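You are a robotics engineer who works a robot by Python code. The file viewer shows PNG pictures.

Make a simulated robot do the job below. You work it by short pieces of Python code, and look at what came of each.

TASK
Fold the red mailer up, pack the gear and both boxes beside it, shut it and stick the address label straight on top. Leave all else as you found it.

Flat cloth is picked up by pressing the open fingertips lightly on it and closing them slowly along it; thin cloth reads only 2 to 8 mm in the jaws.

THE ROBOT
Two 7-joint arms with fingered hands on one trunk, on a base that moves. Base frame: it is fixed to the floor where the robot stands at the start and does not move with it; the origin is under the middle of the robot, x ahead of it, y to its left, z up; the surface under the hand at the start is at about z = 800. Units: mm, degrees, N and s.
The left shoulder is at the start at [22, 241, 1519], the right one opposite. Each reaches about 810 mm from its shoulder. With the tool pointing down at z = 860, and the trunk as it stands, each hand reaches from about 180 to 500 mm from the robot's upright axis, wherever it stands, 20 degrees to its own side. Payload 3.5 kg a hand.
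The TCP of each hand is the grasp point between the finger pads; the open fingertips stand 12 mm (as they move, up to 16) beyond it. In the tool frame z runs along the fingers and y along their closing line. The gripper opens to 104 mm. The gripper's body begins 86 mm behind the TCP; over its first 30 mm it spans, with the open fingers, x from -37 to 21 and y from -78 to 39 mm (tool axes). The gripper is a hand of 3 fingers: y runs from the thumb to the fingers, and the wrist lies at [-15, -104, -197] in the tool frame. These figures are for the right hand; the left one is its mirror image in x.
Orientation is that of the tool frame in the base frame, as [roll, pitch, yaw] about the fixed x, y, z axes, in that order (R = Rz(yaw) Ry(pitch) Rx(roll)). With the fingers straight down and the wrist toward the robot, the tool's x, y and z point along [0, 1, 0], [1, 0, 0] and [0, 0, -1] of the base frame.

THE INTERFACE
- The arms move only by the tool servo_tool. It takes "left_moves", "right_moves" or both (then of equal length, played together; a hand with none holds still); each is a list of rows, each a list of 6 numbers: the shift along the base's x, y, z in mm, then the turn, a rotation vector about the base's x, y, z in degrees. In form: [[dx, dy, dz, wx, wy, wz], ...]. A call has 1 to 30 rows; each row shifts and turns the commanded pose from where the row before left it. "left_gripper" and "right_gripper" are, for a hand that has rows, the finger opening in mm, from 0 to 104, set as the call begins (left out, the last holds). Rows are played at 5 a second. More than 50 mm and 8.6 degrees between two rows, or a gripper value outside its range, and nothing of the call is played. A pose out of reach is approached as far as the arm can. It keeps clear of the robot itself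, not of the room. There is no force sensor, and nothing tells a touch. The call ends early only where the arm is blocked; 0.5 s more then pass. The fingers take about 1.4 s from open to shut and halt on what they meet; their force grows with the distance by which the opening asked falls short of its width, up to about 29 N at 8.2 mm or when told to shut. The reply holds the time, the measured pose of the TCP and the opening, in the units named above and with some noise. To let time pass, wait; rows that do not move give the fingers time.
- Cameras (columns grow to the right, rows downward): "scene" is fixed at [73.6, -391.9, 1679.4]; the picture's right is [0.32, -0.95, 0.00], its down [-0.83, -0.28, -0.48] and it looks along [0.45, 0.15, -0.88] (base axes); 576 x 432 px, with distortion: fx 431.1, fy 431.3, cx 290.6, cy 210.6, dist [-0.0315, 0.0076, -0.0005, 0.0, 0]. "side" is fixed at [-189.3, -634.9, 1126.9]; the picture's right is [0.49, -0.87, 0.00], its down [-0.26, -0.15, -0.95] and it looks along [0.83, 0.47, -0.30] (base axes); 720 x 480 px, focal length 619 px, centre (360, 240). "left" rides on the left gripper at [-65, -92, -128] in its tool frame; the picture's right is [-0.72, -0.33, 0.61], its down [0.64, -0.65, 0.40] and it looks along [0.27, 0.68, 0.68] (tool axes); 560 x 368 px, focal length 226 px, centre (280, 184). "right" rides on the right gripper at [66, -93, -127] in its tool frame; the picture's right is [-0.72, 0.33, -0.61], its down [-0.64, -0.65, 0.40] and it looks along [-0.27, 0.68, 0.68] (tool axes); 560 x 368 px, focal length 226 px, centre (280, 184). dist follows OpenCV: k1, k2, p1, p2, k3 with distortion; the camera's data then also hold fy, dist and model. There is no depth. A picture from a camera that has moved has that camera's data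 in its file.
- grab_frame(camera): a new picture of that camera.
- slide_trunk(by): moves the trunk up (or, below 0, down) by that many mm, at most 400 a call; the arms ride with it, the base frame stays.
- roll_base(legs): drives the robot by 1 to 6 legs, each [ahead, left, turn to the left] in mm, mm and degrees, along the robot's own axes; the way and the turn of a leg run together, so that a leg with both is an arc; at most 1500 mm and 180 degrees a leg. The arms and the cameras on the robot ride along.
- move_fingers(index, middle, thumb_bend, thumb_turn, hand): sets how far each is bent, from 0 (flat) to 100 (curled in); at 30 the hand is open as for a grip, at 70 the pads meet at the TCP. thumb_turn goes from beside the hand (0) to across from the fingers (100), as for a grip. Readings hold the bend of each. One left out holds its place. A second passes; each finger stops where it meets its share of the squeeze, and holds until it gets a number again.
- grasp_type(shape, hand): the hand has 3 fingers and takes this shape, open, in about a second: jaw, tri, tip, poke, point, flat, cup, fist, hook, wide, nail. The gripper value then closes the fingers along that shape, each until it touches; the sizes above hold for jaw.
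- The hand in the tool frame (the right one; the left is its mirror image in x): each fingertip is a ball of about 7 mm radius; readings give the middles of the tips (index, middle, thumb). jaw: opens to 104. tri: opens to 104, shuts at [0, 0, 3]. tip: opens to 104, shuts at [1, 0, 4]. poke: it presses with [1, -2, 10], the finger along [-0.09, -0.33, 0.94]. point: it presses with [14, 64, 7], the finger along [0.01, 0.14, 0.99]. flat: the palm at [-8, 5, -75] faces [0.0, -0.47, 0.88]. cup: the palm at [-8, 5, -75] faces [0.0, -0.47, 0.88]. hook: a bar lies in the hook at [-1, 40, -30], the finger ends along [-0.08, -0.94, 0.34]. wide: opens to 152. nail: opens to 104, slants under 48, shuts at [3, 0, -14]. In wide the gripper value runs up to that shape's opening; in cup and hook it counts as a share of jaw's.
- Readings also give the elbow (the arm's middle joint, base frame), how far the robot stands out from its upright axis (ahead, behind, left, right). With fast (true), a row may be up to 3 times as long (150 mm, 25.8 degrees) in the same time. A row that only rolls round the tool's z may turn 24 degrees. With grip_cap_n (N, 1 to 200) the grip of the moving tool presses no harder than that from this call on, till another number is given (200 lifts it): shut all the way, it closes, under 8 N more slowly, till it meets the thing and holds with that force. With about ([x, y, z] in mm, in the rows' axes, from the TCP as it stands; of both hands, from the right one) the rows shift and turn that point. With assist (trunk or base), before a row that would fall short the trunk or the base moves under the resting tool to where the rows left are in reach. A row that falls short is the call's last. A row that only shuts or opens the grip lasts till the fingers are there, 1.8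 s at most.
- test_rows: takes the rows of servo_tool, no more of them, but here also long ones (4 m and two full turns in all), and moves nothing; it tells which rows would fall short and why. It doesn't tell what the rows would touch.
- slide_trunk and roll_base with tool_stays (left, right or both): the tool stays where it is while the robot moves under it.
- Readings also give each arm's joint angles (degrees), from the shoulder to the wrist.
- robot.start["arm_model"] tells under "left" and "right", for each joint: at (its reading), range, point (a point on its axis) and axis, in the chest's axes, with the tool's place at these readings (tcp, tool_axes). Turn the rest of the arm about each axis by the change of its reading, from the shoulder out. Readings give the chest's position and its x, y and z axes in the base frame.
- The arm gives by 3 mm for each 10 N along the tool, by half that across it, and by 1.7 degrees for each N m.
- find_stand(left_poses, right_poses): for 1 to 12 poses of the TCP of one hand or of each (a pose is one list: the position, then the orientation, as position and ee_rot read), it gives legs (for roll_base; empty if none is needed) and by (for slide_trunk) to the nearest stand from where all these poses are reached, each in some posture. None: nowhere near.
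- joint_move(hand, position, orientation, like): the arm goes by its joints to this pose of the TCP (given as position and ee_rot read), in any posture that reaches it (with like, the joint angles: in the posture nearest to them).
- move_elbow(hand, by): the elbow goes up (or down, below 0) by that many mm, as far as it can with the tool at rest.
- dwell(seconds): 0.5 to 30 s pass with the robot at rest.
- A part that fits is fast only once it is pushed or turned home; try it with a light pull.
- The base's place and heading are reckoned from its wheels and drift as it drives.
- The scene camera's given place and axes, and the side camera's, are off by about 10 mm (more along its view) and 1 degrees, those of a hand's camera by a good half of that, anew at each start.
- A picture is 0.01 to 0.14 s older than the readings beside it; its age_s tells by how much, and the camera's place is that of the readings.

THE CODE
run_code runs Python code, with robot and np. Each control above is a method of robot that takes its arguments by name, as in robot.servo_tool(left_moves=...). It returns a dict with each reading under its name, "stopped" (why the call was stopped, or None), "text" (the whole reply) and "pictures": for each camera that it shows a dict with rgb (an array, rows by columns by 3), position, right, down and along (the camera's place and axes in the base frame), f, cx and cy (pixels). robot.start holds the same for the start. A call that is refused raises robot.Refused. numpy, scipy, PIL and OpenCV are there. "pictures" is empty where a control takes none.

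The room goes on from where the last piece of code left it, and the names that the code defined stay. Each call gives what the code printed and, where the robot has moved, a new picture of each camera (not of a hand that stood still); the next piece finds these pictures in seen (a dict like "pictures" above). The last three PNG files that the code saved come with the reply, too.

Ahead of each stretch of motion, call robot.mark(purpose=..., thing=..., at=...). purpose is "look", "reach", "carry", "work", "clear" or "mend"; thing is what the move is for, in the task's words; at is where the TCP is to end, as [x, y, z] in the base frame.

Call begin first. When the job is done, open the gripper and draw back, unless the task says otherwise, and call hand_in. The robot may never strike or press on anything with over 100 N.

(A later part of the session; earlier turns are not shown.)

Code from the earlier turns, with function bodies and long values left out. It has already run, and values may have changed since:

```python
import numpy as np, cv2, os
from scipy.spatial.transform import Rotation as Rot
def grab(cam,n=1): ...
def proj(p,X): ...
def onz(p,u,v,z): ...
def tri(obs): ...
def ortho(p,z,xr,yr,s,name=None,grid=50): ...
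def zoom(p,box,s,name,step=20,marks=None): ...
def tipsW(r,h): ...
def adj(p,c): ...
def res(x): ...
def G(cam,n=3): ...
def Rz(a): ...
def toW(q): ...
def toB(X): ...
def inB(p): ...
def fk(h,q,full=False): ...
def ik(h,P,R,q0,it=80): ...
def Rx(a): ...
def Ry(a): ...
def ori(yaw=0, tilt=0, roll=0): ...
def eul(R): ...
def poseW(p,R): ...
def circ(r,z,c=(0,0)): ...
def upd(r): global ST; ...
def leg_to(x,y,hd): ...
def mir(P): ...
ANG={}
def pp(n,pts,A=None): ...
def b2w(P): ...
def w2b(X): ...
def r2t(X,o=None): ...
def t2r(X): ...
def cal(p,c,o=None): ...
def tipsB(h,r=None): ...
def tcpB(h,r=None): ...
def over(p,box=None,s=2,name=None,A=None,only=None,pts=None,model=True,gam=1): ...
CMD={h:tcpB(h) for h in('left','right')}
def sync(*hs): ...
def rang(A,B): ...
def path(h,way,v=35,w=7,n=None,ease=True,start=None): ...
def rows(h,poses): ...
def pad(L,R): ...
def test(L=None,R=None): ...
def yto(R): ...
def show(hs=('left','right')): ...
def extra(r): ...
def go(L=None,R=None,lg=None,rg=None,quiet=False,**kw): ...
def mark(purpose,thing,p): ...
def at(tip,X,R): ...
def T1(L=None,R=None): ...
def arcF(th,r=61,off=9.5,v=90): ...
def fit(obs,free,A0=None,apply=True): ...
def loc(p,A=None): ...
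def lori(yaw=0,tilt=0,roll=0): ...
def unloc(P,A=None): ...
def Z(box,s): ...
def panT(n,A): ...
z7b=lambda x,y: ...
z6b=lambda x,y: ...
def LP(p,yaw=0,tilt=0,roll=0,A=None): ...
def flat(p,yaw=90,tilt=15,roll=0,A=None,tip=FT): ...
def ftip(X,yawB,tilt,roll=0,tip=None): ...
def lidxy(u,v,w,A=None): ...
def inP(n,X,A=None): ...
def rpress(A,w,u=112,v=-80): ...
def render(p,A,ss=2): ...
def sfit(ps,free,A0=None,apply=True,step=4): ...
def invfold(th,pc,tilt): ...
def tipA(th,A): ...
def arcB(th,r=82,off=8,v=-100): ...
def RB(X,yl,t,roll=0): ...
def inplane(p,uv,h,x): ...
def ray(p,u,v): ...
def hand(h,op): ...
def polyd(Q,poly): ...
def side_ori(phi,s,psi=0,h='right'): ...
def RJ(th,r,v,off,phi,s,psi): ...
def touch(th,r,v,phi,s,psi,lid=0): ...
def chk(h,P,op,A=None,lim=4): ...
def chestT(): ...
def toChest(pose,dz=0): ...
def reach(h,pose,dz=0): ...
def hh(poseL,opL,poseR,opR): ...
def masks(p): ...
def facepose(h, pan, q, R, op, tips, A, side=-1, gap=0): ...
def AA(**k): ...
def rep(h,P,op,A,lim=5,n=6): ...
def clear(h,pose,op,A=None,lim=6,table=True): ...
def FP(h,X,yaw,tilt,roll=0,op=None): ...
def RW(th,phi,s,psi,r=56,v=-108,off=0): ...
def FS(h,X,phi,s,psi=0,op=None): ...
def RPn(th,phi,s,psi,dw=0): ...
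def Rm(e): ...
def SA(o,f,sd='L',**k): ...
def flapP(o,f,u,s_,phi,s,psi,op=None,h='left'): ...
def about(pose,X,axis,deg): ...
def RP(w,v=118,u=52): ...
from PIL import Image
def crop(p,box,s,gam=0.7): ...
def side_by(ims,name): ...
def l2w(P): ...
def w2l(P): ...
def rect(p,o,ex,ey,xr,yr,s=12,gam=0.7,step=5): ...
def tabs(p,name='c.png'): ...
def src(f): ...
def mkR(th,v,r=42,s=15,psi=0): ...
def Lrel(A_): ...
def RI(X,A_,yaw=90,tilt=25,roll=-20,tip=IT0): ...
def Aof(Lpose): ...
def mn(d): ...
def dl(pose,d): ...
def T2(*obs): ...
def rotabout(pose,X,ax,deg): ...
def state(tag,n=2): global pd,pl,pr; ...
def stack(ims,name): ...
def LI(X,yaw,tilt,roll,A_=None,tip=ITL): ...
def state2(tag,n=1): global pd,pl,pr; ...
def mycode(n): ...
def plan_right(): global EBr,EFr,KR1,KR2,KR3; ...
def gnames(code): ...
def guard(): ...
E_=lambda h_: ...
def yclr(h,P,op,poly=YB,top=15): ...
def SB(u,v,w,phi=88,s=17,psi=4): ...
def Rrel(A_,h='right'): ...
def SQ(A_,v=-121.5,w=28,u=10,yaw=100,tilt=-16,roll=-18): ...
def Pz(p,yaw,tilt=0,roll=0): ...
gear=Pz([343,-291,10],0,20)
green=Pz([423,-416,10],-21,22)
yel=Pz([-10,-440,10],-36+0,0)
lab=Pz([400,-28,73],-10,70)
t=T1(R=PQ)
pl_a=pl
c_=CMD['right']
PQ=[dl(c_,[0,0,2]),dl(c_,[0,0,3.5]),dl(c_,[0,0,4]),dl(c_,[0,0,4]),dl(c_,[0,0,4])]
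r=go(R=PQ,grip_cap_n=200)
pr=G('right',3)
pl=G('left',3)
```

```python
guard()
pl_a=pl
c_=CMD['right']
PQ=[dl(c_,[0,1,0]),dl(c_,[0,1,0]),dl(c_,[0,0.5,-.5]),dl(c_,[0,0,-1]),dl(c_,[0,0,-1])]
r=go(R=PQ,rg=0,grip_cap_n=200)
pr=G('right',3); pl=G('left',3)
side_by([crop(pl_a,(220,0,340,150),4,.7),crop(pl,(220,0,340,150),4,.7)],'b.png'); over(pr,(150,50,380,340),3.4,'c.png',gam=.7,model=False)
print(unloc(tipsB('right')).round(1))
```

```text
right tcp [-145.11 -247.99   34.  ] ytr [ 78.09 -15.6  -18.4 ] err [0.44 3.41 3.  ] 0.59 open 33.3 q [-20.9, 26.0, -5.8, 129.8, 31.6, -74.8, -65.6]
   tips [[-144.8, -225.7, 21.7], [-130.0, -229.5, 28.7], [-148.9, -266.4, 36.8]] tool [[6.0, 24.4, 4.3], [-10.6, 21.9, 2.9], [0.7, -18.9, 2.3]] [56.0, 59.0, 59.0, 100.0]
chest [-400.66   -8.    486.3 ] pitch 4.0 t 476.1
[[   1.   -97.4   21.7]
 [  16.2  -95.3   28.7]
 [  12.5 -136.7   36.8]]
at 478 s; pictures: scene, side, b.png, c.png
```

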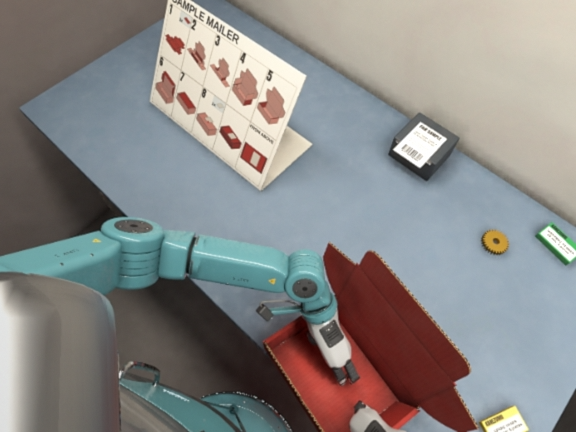

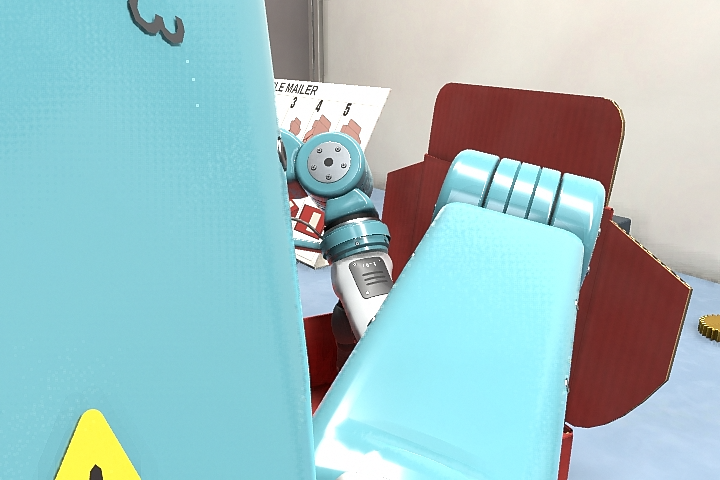

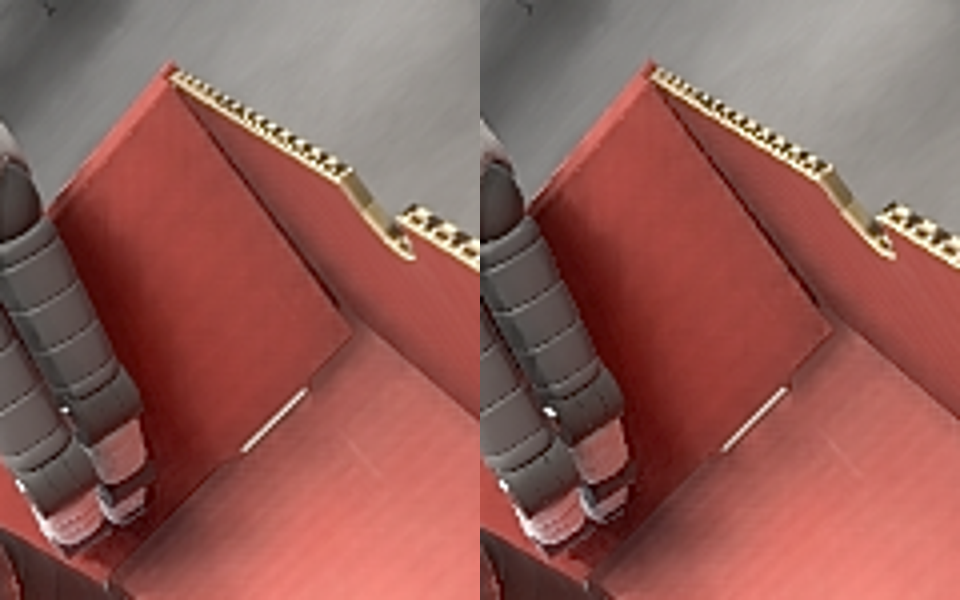

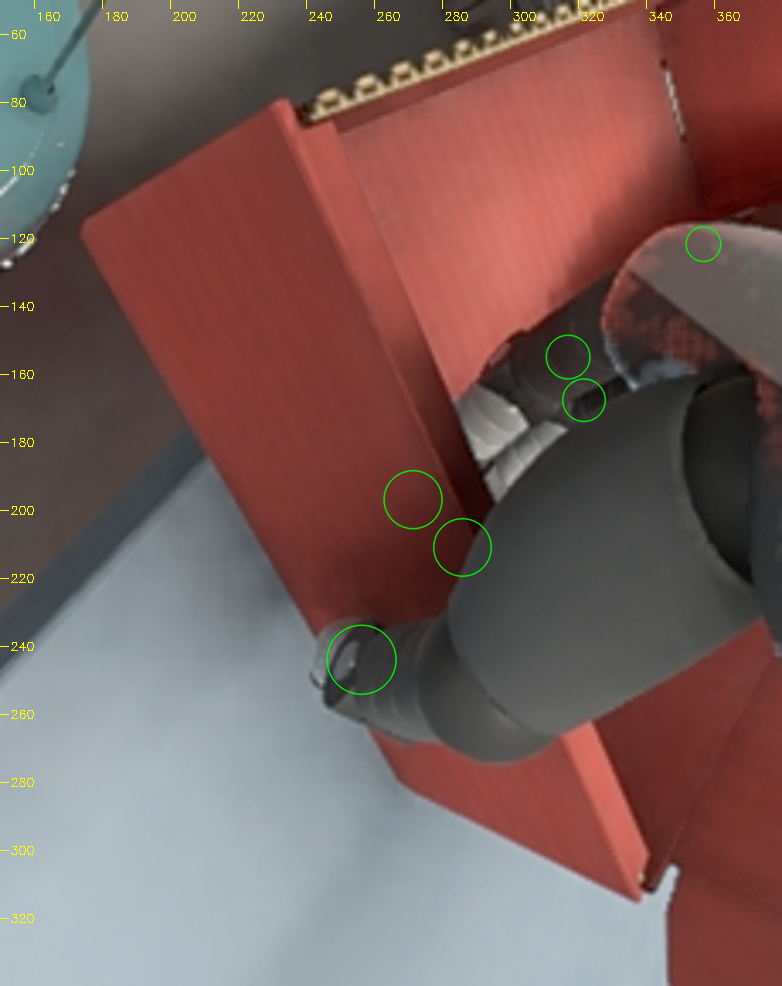

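```python
guard()
ps=G('scene',3); pd=G('side',2)
A_=sfit([ps,pd],['du','dv','yaw','B'],step=2,apply=True)
def gridcrop(p,box,s,gam=.7): return Image.fromarray(over(p,box,s,model=False,gam=gam))
side_by([gridcrop(pl,(245,5,325,125),7),gridcrop(pr,(220,65,280,125),10)],'a.png')
side_by([rect(pr,[77,0,0],[0,1,0],[0,0,1],(-140,-105),(58,92),s=16),rect(pr,[-77,0,0],[0,1,0],[0,0,1],(-140,-105),(58,92),s=16)],'b.png')
print(w2l(pl['position']).round(0),w2l(pr['position']).round(0))
over(ps,(330,370,450,432),8,'c.png',gam=.8,model=False)
```

```text
{'du': -111.6, 'dv': -133.5, 'yaw': -22.2, 'B': 86.7} cost 1850 -> 428
[-51. 141. 142.] [ -70. -196.  161.]
at 482 s; pictures: a.png, b.png, c.png
```

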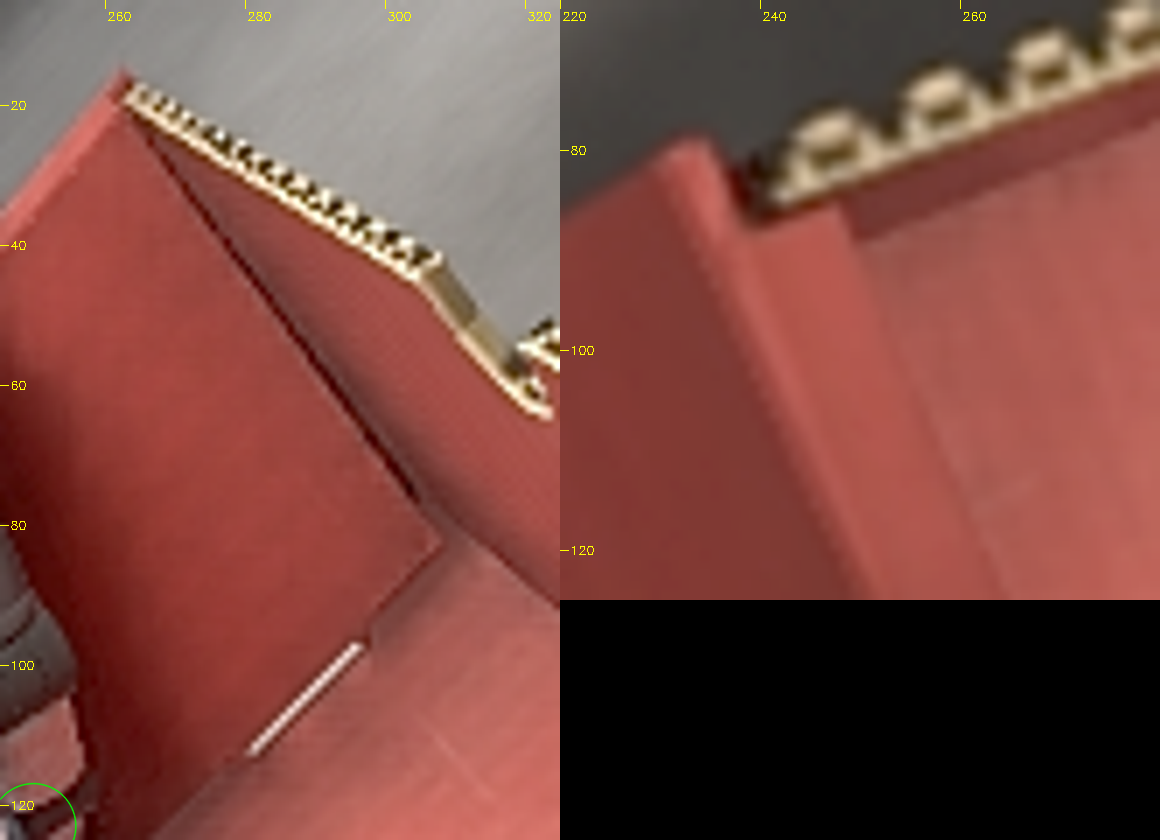

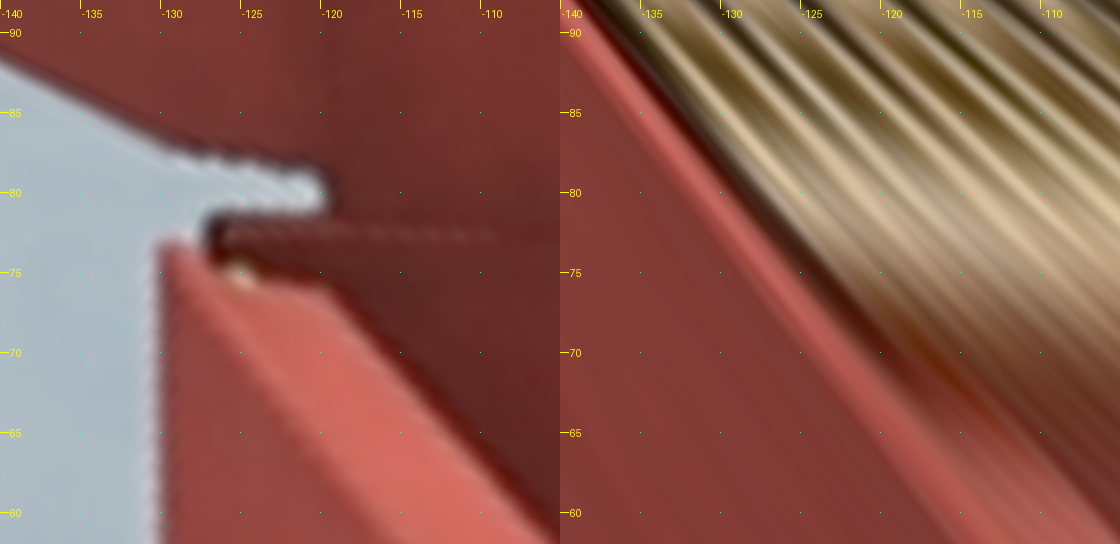

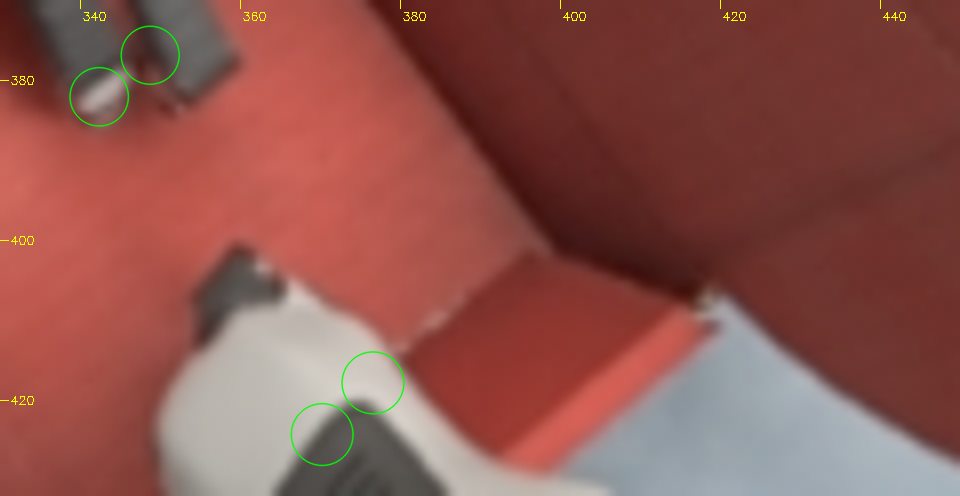

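```python
guard()
print(src(rotabout))
pl_a=pl
c_=dl(CMD['right'],[0,0,1.5]); th_=np.array(tipsB('right')[2]); ax=Rz(ANG['yaw'])@np.array([1.,0,0])
def rotB(P,X,ax,deg):
    Q=Rot.from_rotvec(np.array(ax)*np.radians(deg)).as_matrix(); return (X+Q@(P[0]-X),Q@P[1])
PQ=[dl(rotB(c_,th_,ax,d_),[0,v_,0]) for d_,v_ in ((2,0),(4,0),(6,-.5),(7,-1),(7,-1.5),(7,-1.5))]
print([unloc(p[0]+p[1]@[6,24,4]).round(1) for p in (CMD['right'],PQ[-1])])
t=T1(R=PQ); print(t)
if 'every row' in t:
    mark('work','red mailer: press the right inner wall out against the ears',PQ[-1][0]); r=go(R=PQ,rg=0,grip_cap_n=200)
    pr=G('right',3); pl=G('left',3)
    side_by([crop(pl_a,(220,0,340,150),4,.7),crop(pl,(220,0,340,150),4,.7)],'b.png'); rect(pr,[77,0,0],[0,1,0],[0,0,1],(-140,-105),(58,92),s=16).save('c.png')
    print(unloc(tipsB('right')).round(1))
```

```text
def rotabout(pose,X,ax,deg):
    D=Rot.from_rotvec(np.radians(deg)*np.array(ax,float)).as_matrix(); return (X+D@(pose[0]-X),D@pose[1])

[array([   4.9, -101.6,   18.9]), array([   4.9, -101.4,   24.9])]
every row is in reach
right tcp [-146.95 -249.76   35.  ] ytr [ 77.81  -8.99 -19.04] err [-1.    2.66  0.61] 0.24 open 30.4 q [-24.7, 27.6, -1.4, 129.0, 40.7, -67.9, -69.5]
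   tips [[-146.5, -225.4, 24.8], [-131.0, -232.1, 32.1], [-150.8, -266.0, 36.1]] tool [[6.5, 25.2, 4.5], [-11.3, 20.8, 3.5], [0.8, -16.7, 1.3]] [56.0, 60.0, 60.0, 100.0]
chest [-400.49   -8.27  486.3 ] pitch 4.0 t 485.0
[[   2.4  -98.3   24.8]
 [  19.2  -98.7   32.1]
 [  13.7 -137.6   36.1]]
at 487 s; pictures: scene, right, side, b.png, c.png
```

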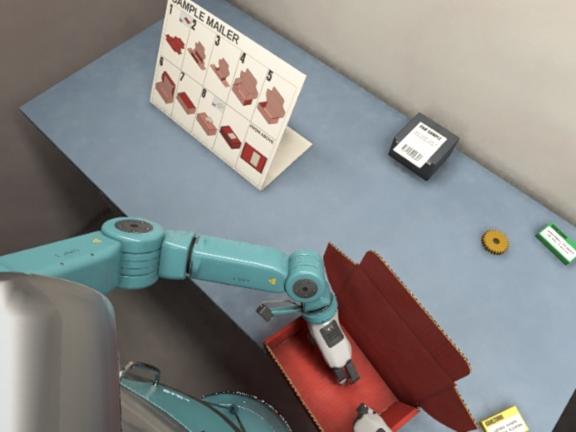

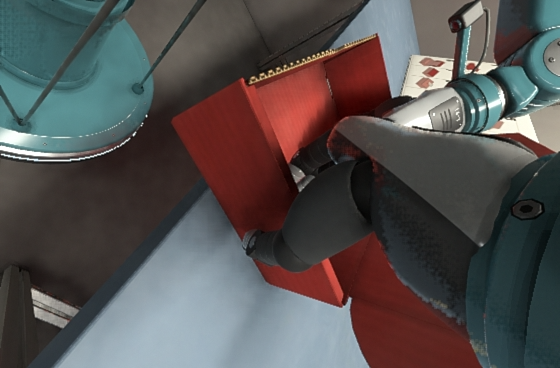

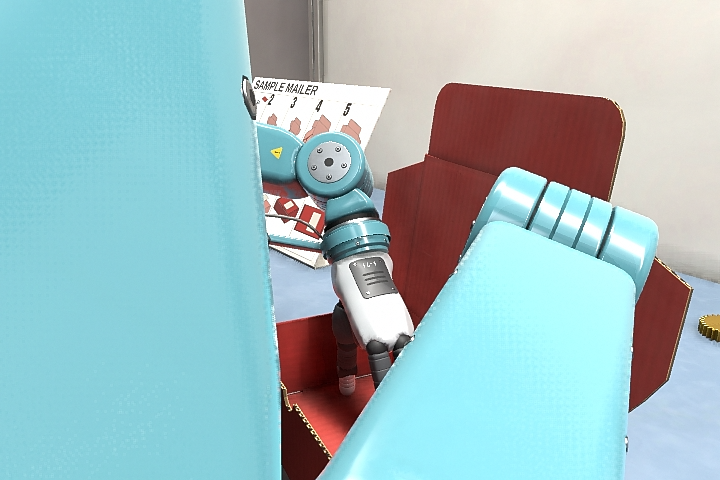

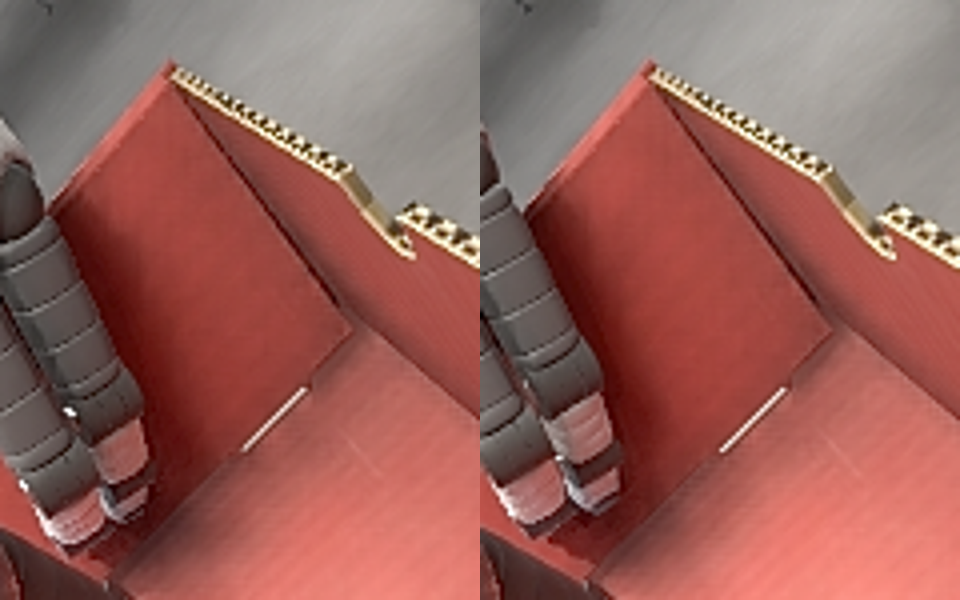

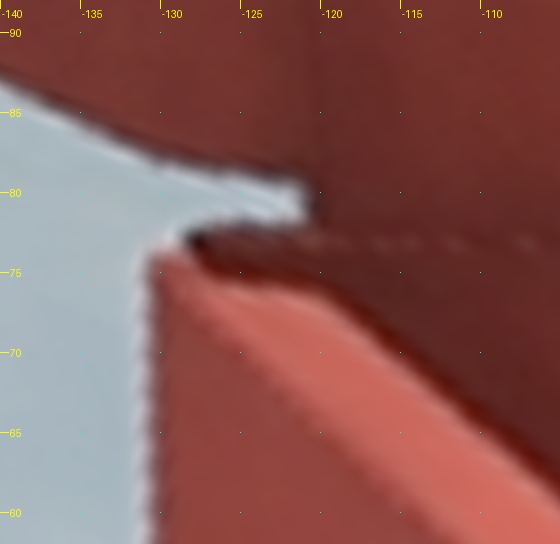

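```python
print(r['text'])
side_by([crop(pl,(225,10,325,130),8,.7)],'a.png')
over(pr,(150,50,400,340),3.4,'c.png',gam=.7,A=AA(oR=89,sR=100,iR=62),only=['oR','sR','iR','F','base'])
over(pl,(130,0,340,200),5,'b.png',gam=.7,A=AA(oR=89,sR=100,iR=62),only=['oR','sR','iR','F','base'])
```

```text
clock: 485.0
left_position: [237.2, -414.2, 813.3]
left_ee_rot: [178.9, -0.1, -34.8]
left_opening: 89.1
left_shape: jaw
left_bend: [35.0, 36.0, 36.0, 98.0]
left_fingertips: [[-5.1, 52.4, 3.7], [11.0, 52.1, 4.1], [-1.0, -53.1, 3.3]]
left_joint angles: [48.3, 4.7, -78.0, 70.6, -103.0, 57.7, 120.4]
left_elbow: [233.1, -72.9, 1073.6]
right_position: [141.1, -545.2, 836.0]
right_ee_rot: [-170.5, 18.8, 157.7]
right_opening: 30.4
right_shape: jaw
right_bend: [56.0, 60.0, 60.0, 100.0]
right_fingertips: [[6.5, 25.2, 4.5], [-11.3, 20.8, 3.5], [0.8, -16.7, 1.3]]
right_joint angles: [-24.7, 27.6, -1.4, 129.0, 40.7, -67.9, -69.5]
right_elbow: [-212.8, -603.5, 1040.2]
right joints allow a turn about the tool's z of: [50.0, -220.0]
trunk travel left (down, up): [-381.0, 373.0]
robot x, y, heading: [-73.4, -245.4, -12.6]
stands out: [453.0, 240.0, 306.0, 447.0]
chest position: [-50.6, -252.2, 1287.3]
chest axes: [[0.973, -0.2196, -0.0714], [0.2201, 0.9755, -0.0006], [0.0698, -0.0152, 0.9974]]
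at 487 s; pictures: a.png, c.png, b.png
```

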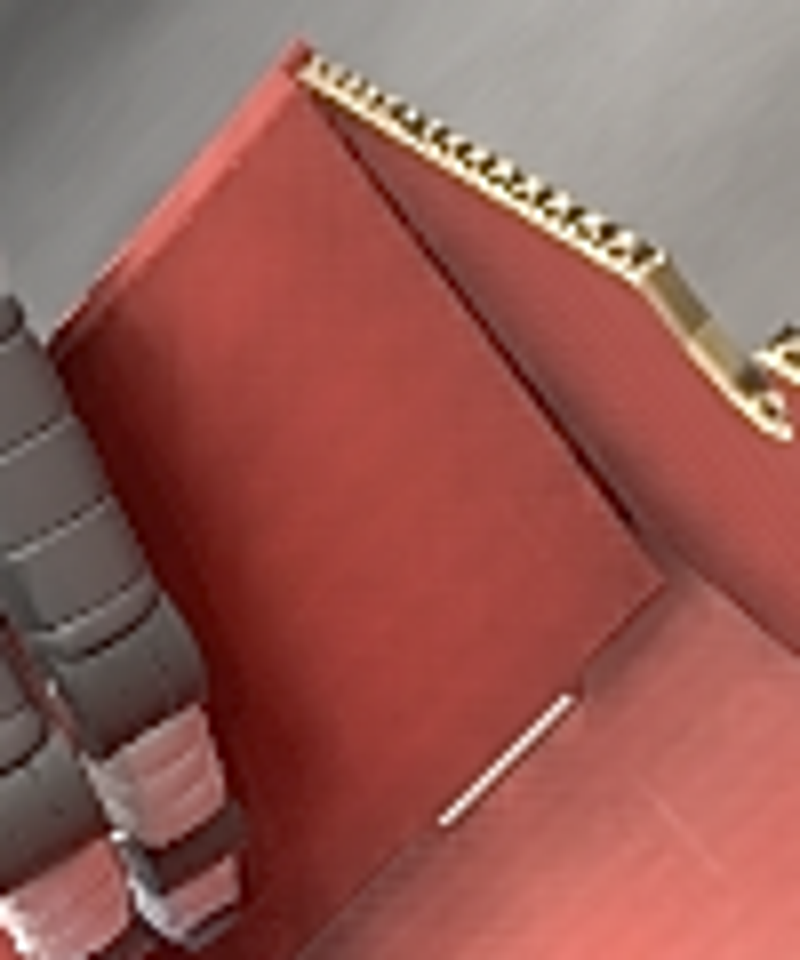

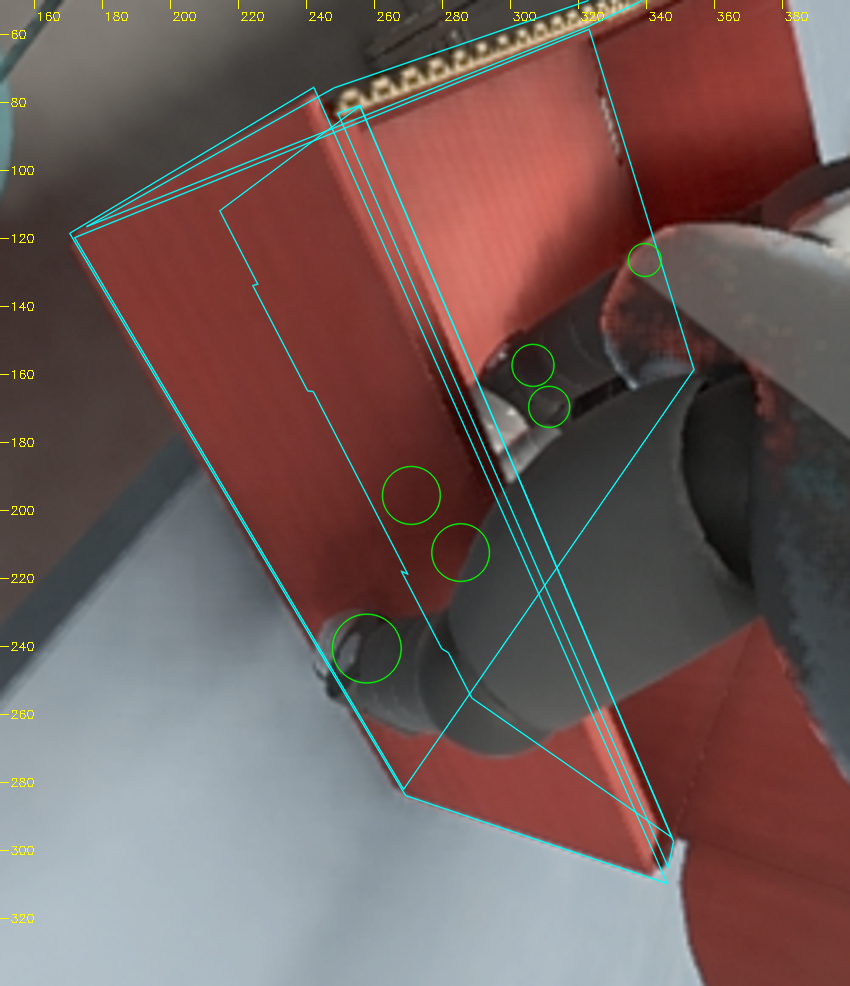

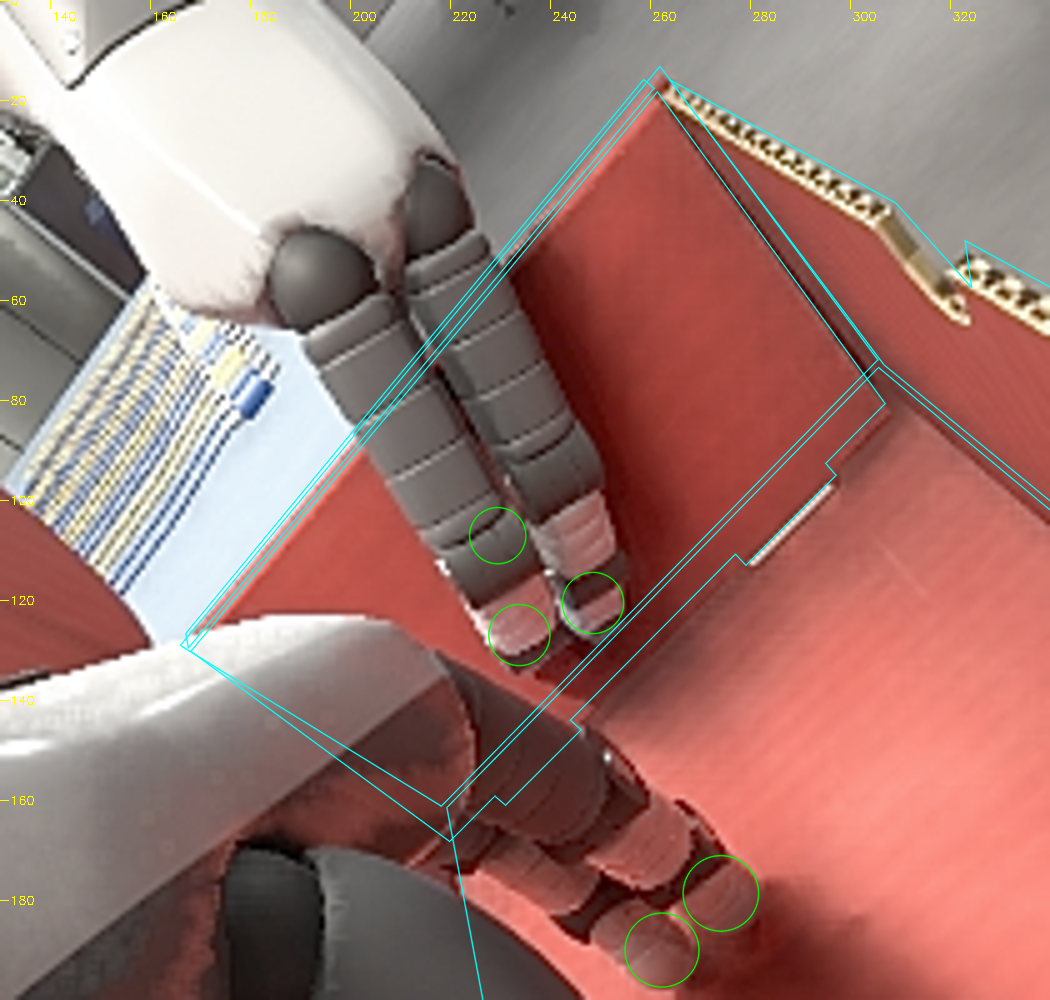

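```python
guard()
pl_a=pl
P_a=LP([6,-117,25],92,1,-4); P_b=LP([6,-122.5,27.5],92,1,-4)
A_=AA(oR=89,sR=95,iR=64)
rep('right',P_a,40,A_,lim=8)
PQ=path('right',[P_a],n=4)
PQ2=path('right',[P_b],n=5,start=P_a)+[P_b]*2
t=T1(R=PQ+PQ2); print(t)
if 'every row' in t:
    mark('work','red mailer: press the right inner wall out against the ears',P_b[0]); go(R=PQ,rg=41,quiet=True); pl_b=G('left',1); print(unloc(tipsB('right')).round(1))
    r=go(R=PQ2,rg=0,grip_cap_n=200)
    pr=G('right',3); pl=G('left',3)
    side_by([crop(p_,(220,0,340,150),3,.7) for p_ in (pl_a,pl_b,pl)],'b.png'); rect(pr,[77,0,0],[0,1,0],[0,0,1],(-140,-105),(58,92),s=16).save('c.png')
    print(unloc(tipsB('right')).round(1))
```

```text
[   6. -117.   25.] reach 341 {'iT-iR': 0.1, 'mT-iR': 1.1, 'i-iR': 4.5, 'm-iR': 5.5} 
every row is in reach
[[  -1.4  -87.6   21.1]
 [  15.2  -87.6   23.1]
 [   7.2 -145.6   21.9]]
right tcp [-155.02 -250.83   26.6 ] ytr [69.78  1.1  -4.1 ] err [-2.73 -1.65 -0.9 ] 0.14 open 12.3 q [-21.7, 26.8, 4.8, 120.6, 58.2, -72.1, -65.4]
   tips [[-156.7, -235.8, 24.1], [-139.7, -241.0, 25.4], [-157.5, -254.9, 25.6]] tool [[7.0, 13.5, 2.3], [-10.8, 14.5, 2.3], [1.0, -4.7, 0.8]] [66.0, 66.0, 69.0, 100.0]
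chest [-399.53   -8.87  485.  ] pitch 4.0 t 494.4
[[  -3.2 -111.8   24.1]
 [  14.5 -110.2   25.4]
 [   3.3 -129.8   25.6]]
at 494 s; pictures: scene, right, side, b.png, c.png
```

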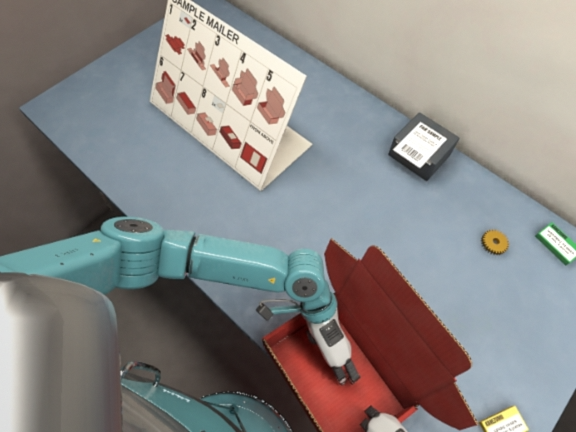

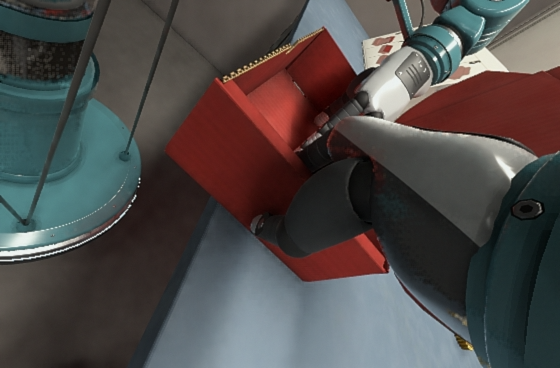

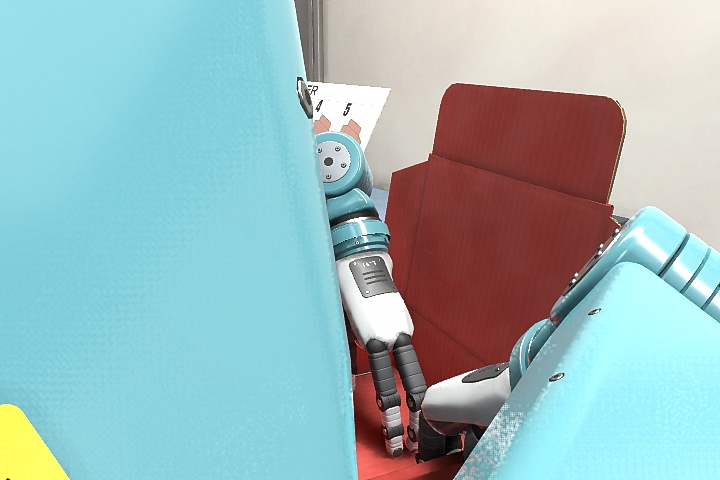

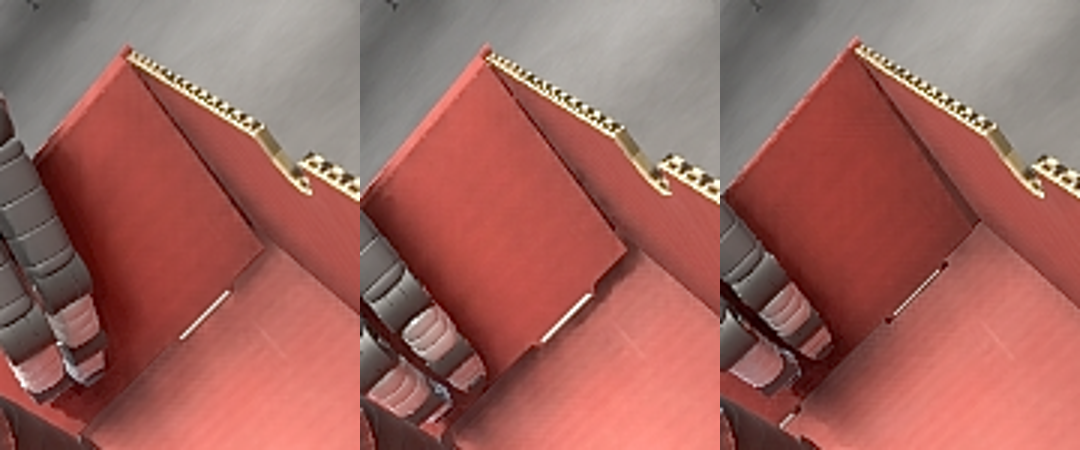

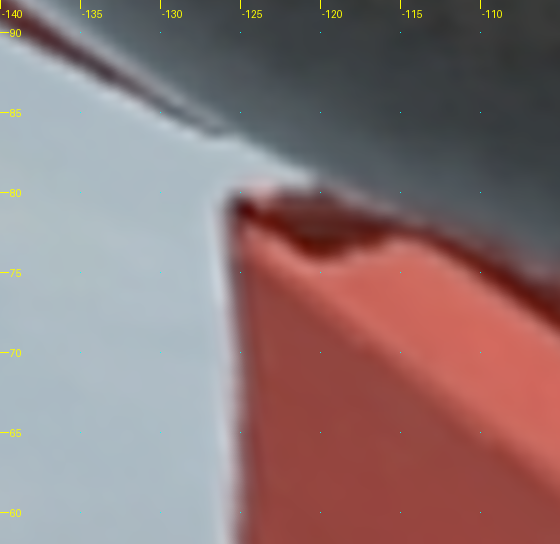

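```python
guard()
pl=G('left',5); pr=G('right',4); ps=G('scene',3); pd=G('side',2)
sfit([ps,pd],['du','dv','yaw','B'],step=2)
side_by([crop(pl,(230,65,315,150),9,.7),rect(pr,[77,0,0],[0,1,0],[0,0,1],(-135,-108),(62,90),s=16)],'a.png')
over(pr,(150,20,400,300),3.6,'c.png',gam=.7,model=False)
X_,e_=tri([(pl,265.3,17.5),(pr,225,82.5)]); print(w2l(X_).round(1),e_)
print(unloc(tipsB('right')).round(1))
```

```text
{'du': -110.5, 'dv': -129.2, 'yaw': -22.7, 'B': 84.6} cost 1420 -> 203
[ -76.8 -121.1   76. ] [array([-0. , -0.1]), array([0.1, 0.1])]
[[  -1.6 -116.2   24.1]
 [  16.1 -114.4   25.4]
 [   5.  -134.1   25.6]]
at 494 s; pictures: a.png, c.png
```

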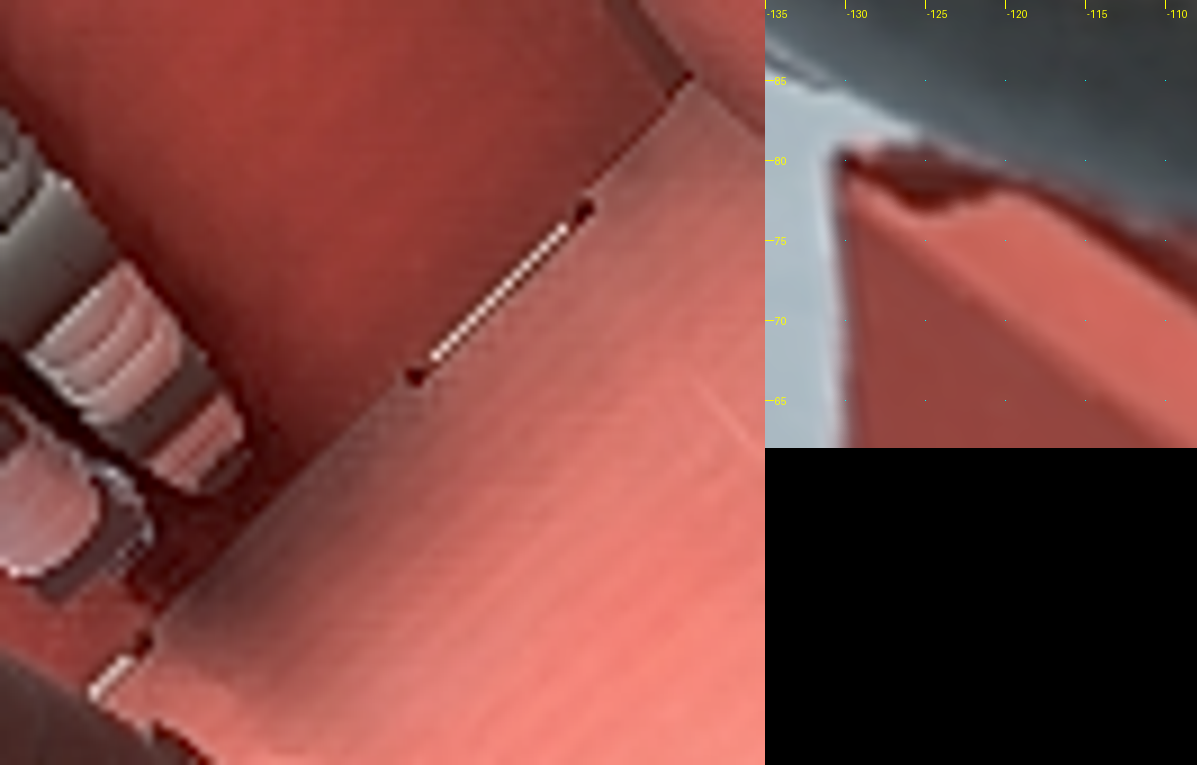

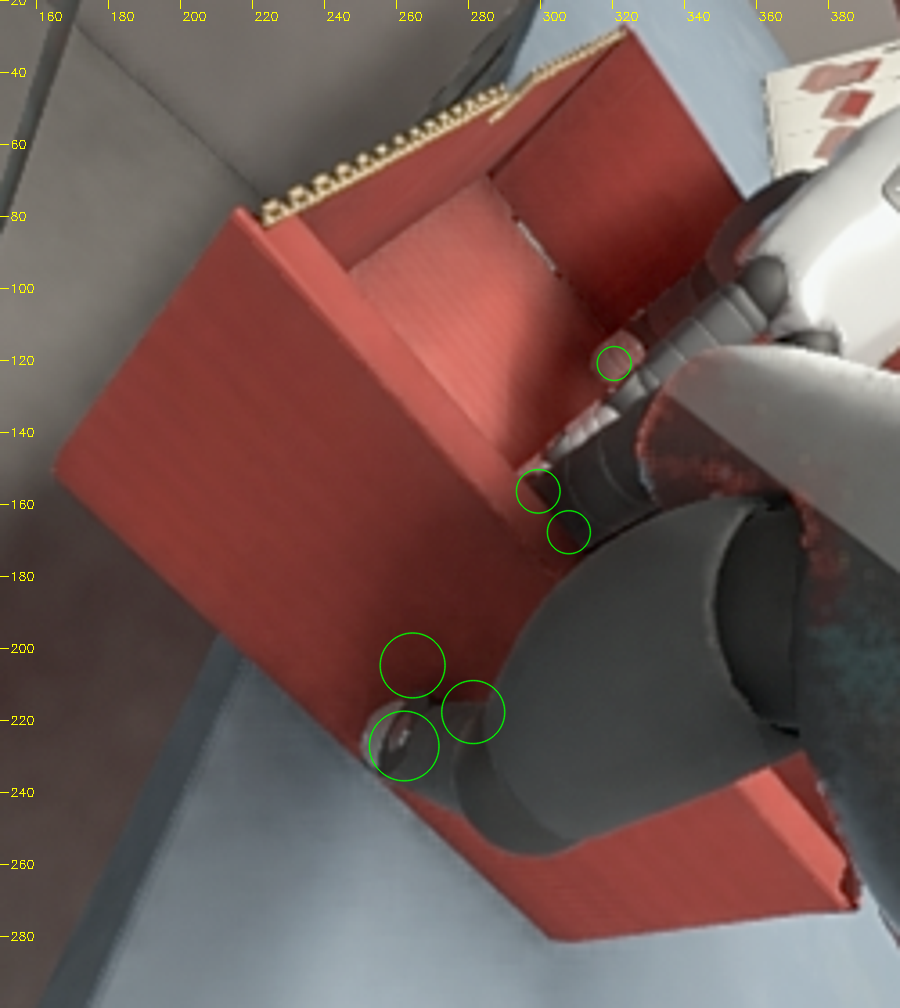

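```python
guard()
ANG.update(oR=90,sR=77,iR=103,B=85.5)
AT_=AA(du=-40,dv=-80,yaw=-7)
PT_=Rrel(AT_); PT_=(PT_[0]+[0,0,-.8],PT_[1])
Rnow=tcpB('right')
HOV=LI([-64,-115,100],-102,25,22,AT_)
print(hh(HOV,10,PT_,6),hh(dl(HOV,[0,0,-22]),10,PT_,6),clear('left',HOV,10,AT_,lim=20))
L0=CMD['left']
WL=[(L0[0]+[0,0,60],L0[1]),(L0[0]+[4,-12,112],L0[1]),LP([-40,-40,128],-97,13,12,A=AA(du=-60,dv=-95,yaw=-11)),HOV]
PL=path('left',WL,v=20,w=5); nw=5
PR=[CMD['right']]*nw+path('right',[PT_],n=len(PL)-nw-3)
PLp,PRp=pad(PL,PR)
R0b=panT('base',ANG)
def boxof(P):
    Rd=P[1]@CMD['right'][1].T; y_=np.degrees(np.arctan2(Rd[1,0],Rd[0,0])); t_=P[0]-Rd@(CMD['right'][0]-R0b[1]); return AA(du=t_[0],dv=t_[1],yaw=ANG['yaw']+y_)
for i,(a_,b_) in enumerate(zip(PLp,PRp)):
    op_=max(10,90-15*max(0,i-2)); print(i,unloc(a_[0],boxof(b_)).round(0),hh(a_,op_,b_,6)[1],list(clear('left',a_,op_,boxof(b_),lim=10).items())[:3])
print(len(PL),T1(L=PL,R=PR))
```

```text
('mT/palm', 19.8) ('m/palm', 25.4) {'iT-sR': 13.4, 'iT-iR': 13.7, 'iT-oR': 17.4, 'mT-sR': 18.9, 'mT-iR': 19.1, 'i-sR': 19.1, 'i-iR': 19.4}
0 [10. 40. 15.] 66.1 [('iT-base', 3.2), ('mT-base', 3.2), ('tT-base', 4.2)]
1 [10. 40. 29.] 64.5 []
2 [10. 40. 44.] 62.7 []
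3 [10. 40. 61.] 65.9 []
4 [11. 39. 81.] 70.0 []
5 [ 11.  27. 103.] 67.3 []
6 [  8.  11. 116.] 61.4 []
7 [ -4.  -6. 121.] 55.1 []
8 [-22. -23. 125.] 45.1 []
9 [-40. -39. 127.] 35.7 []
10 [-52. -52. 128.] 32.8 []
11 [-60. -66. 124.] 31.2 []
12 [-60. -78. 117.] 25.3 []
13 [-58. -91. 108.] 20.4 []
14 [ -57. -102.  100.] 19.8 []
15 every row is in reach
at 494 s; pictures: scene, side
```

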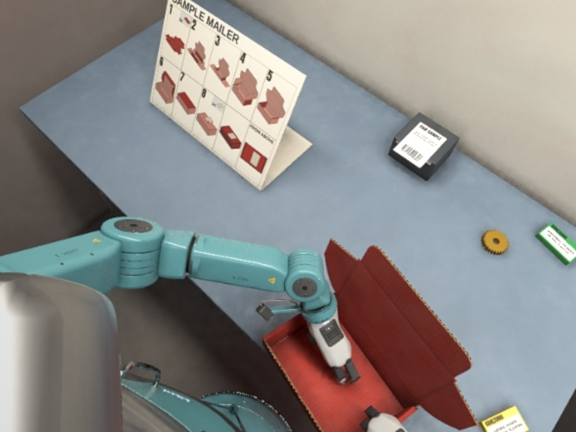

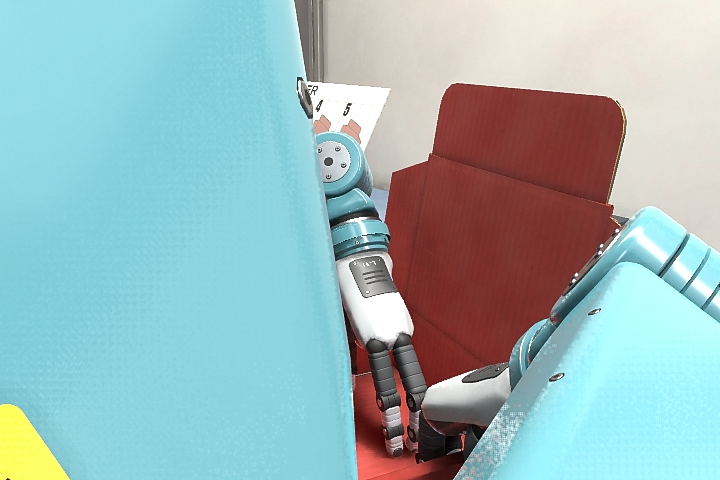

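```python
PT_=Rrel(AT_); PT_=(PT_[0]+[0,0,.3],PT_[1])
PR=[CMD['right']]*nw+path('right',[PT_],n=len(PL)-nw-3)
mark('carry','red mailer: slide it fully onto the table',PT_[0]); go(L=PL,R=PR,lg=10)
ANG.update(du=-41,dv=-80,yaw=-7.5)
pl=G('left',3); pr=G('right',3); ps=G('scene',3); pd=G('side',3)
sfit([ps,pd],['du','dv','yaw','B'],step=3)
over(ps,(200,180,500,432),3.4,'a.png',gam=.8); over(pl,(150,60,420,300),4,'b.png',gam=.7,model=False); over(pr,(150,20,400,300),3.6,'c.png',gam=.7,model=False)
print(unloc(tipsB('right')).round(1),unloc(tipsB('left')).round(1))
```

```text
left tcp [-106.38 -175.32  101.9 ] ytr [-108.86   24.65   21.77] err [ 2.79 -0.7   1.87] 0.41 open 10.2 q [39.0, 12.4, -75.5, 94.3, -113.3, 31.4, 124.8]
   tips [[-114.4, -186.9, 101.7], [-98.8, -189.2, 108.3], [-101.8, -165.2, 93.5]] tool [[-5.7, 12.2, 4.0], [11.3, 12.4, 3.0], [-0.2, -13.6, 3.2]] [67.0, 67.0, 66.0, 100.0]
right tcp [ -47.39 -206.99   28.3 ] ytr [85.78  1.2  -4.  ] err [ 0.49 -0.16  0.5 ] 0.38 open 12.5 q [8.3, 25.3, -11.0, 99.0, 60.9, -81.6, -72.9]
   tips [[-51.6, -192.8, 25.1], [-36.8, -194.7, 28.4], [-47.0, -211.9, 27.0]] tool [[5.5, 13.8, 3.1], [-9.6, 13.0, 0.8], [-0.7, -4.9, 1.2]] [66.0, 67.0, 71.0, 100.0]
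chest [-399.56   -9.18  485.5 ] pitch 4.0 t 498.8
{'du': -36.7, 'dv': -77.7, 'yaw': -7.3, 'B': 84.6} cost 833 -> 26
[[  -0.1 -116.1   25.1]
 [  14.8 -116.1   28.4]
 [   6.9 -134.4   27. ]] [[ -63.1 -118.2  101.7]
 [ -47.4 -118.5  108.3]
 [ -53.5  -95.    93.5]]
at 499 s; pictures: scene, right, left, side, a.png, b.png, c.png
```

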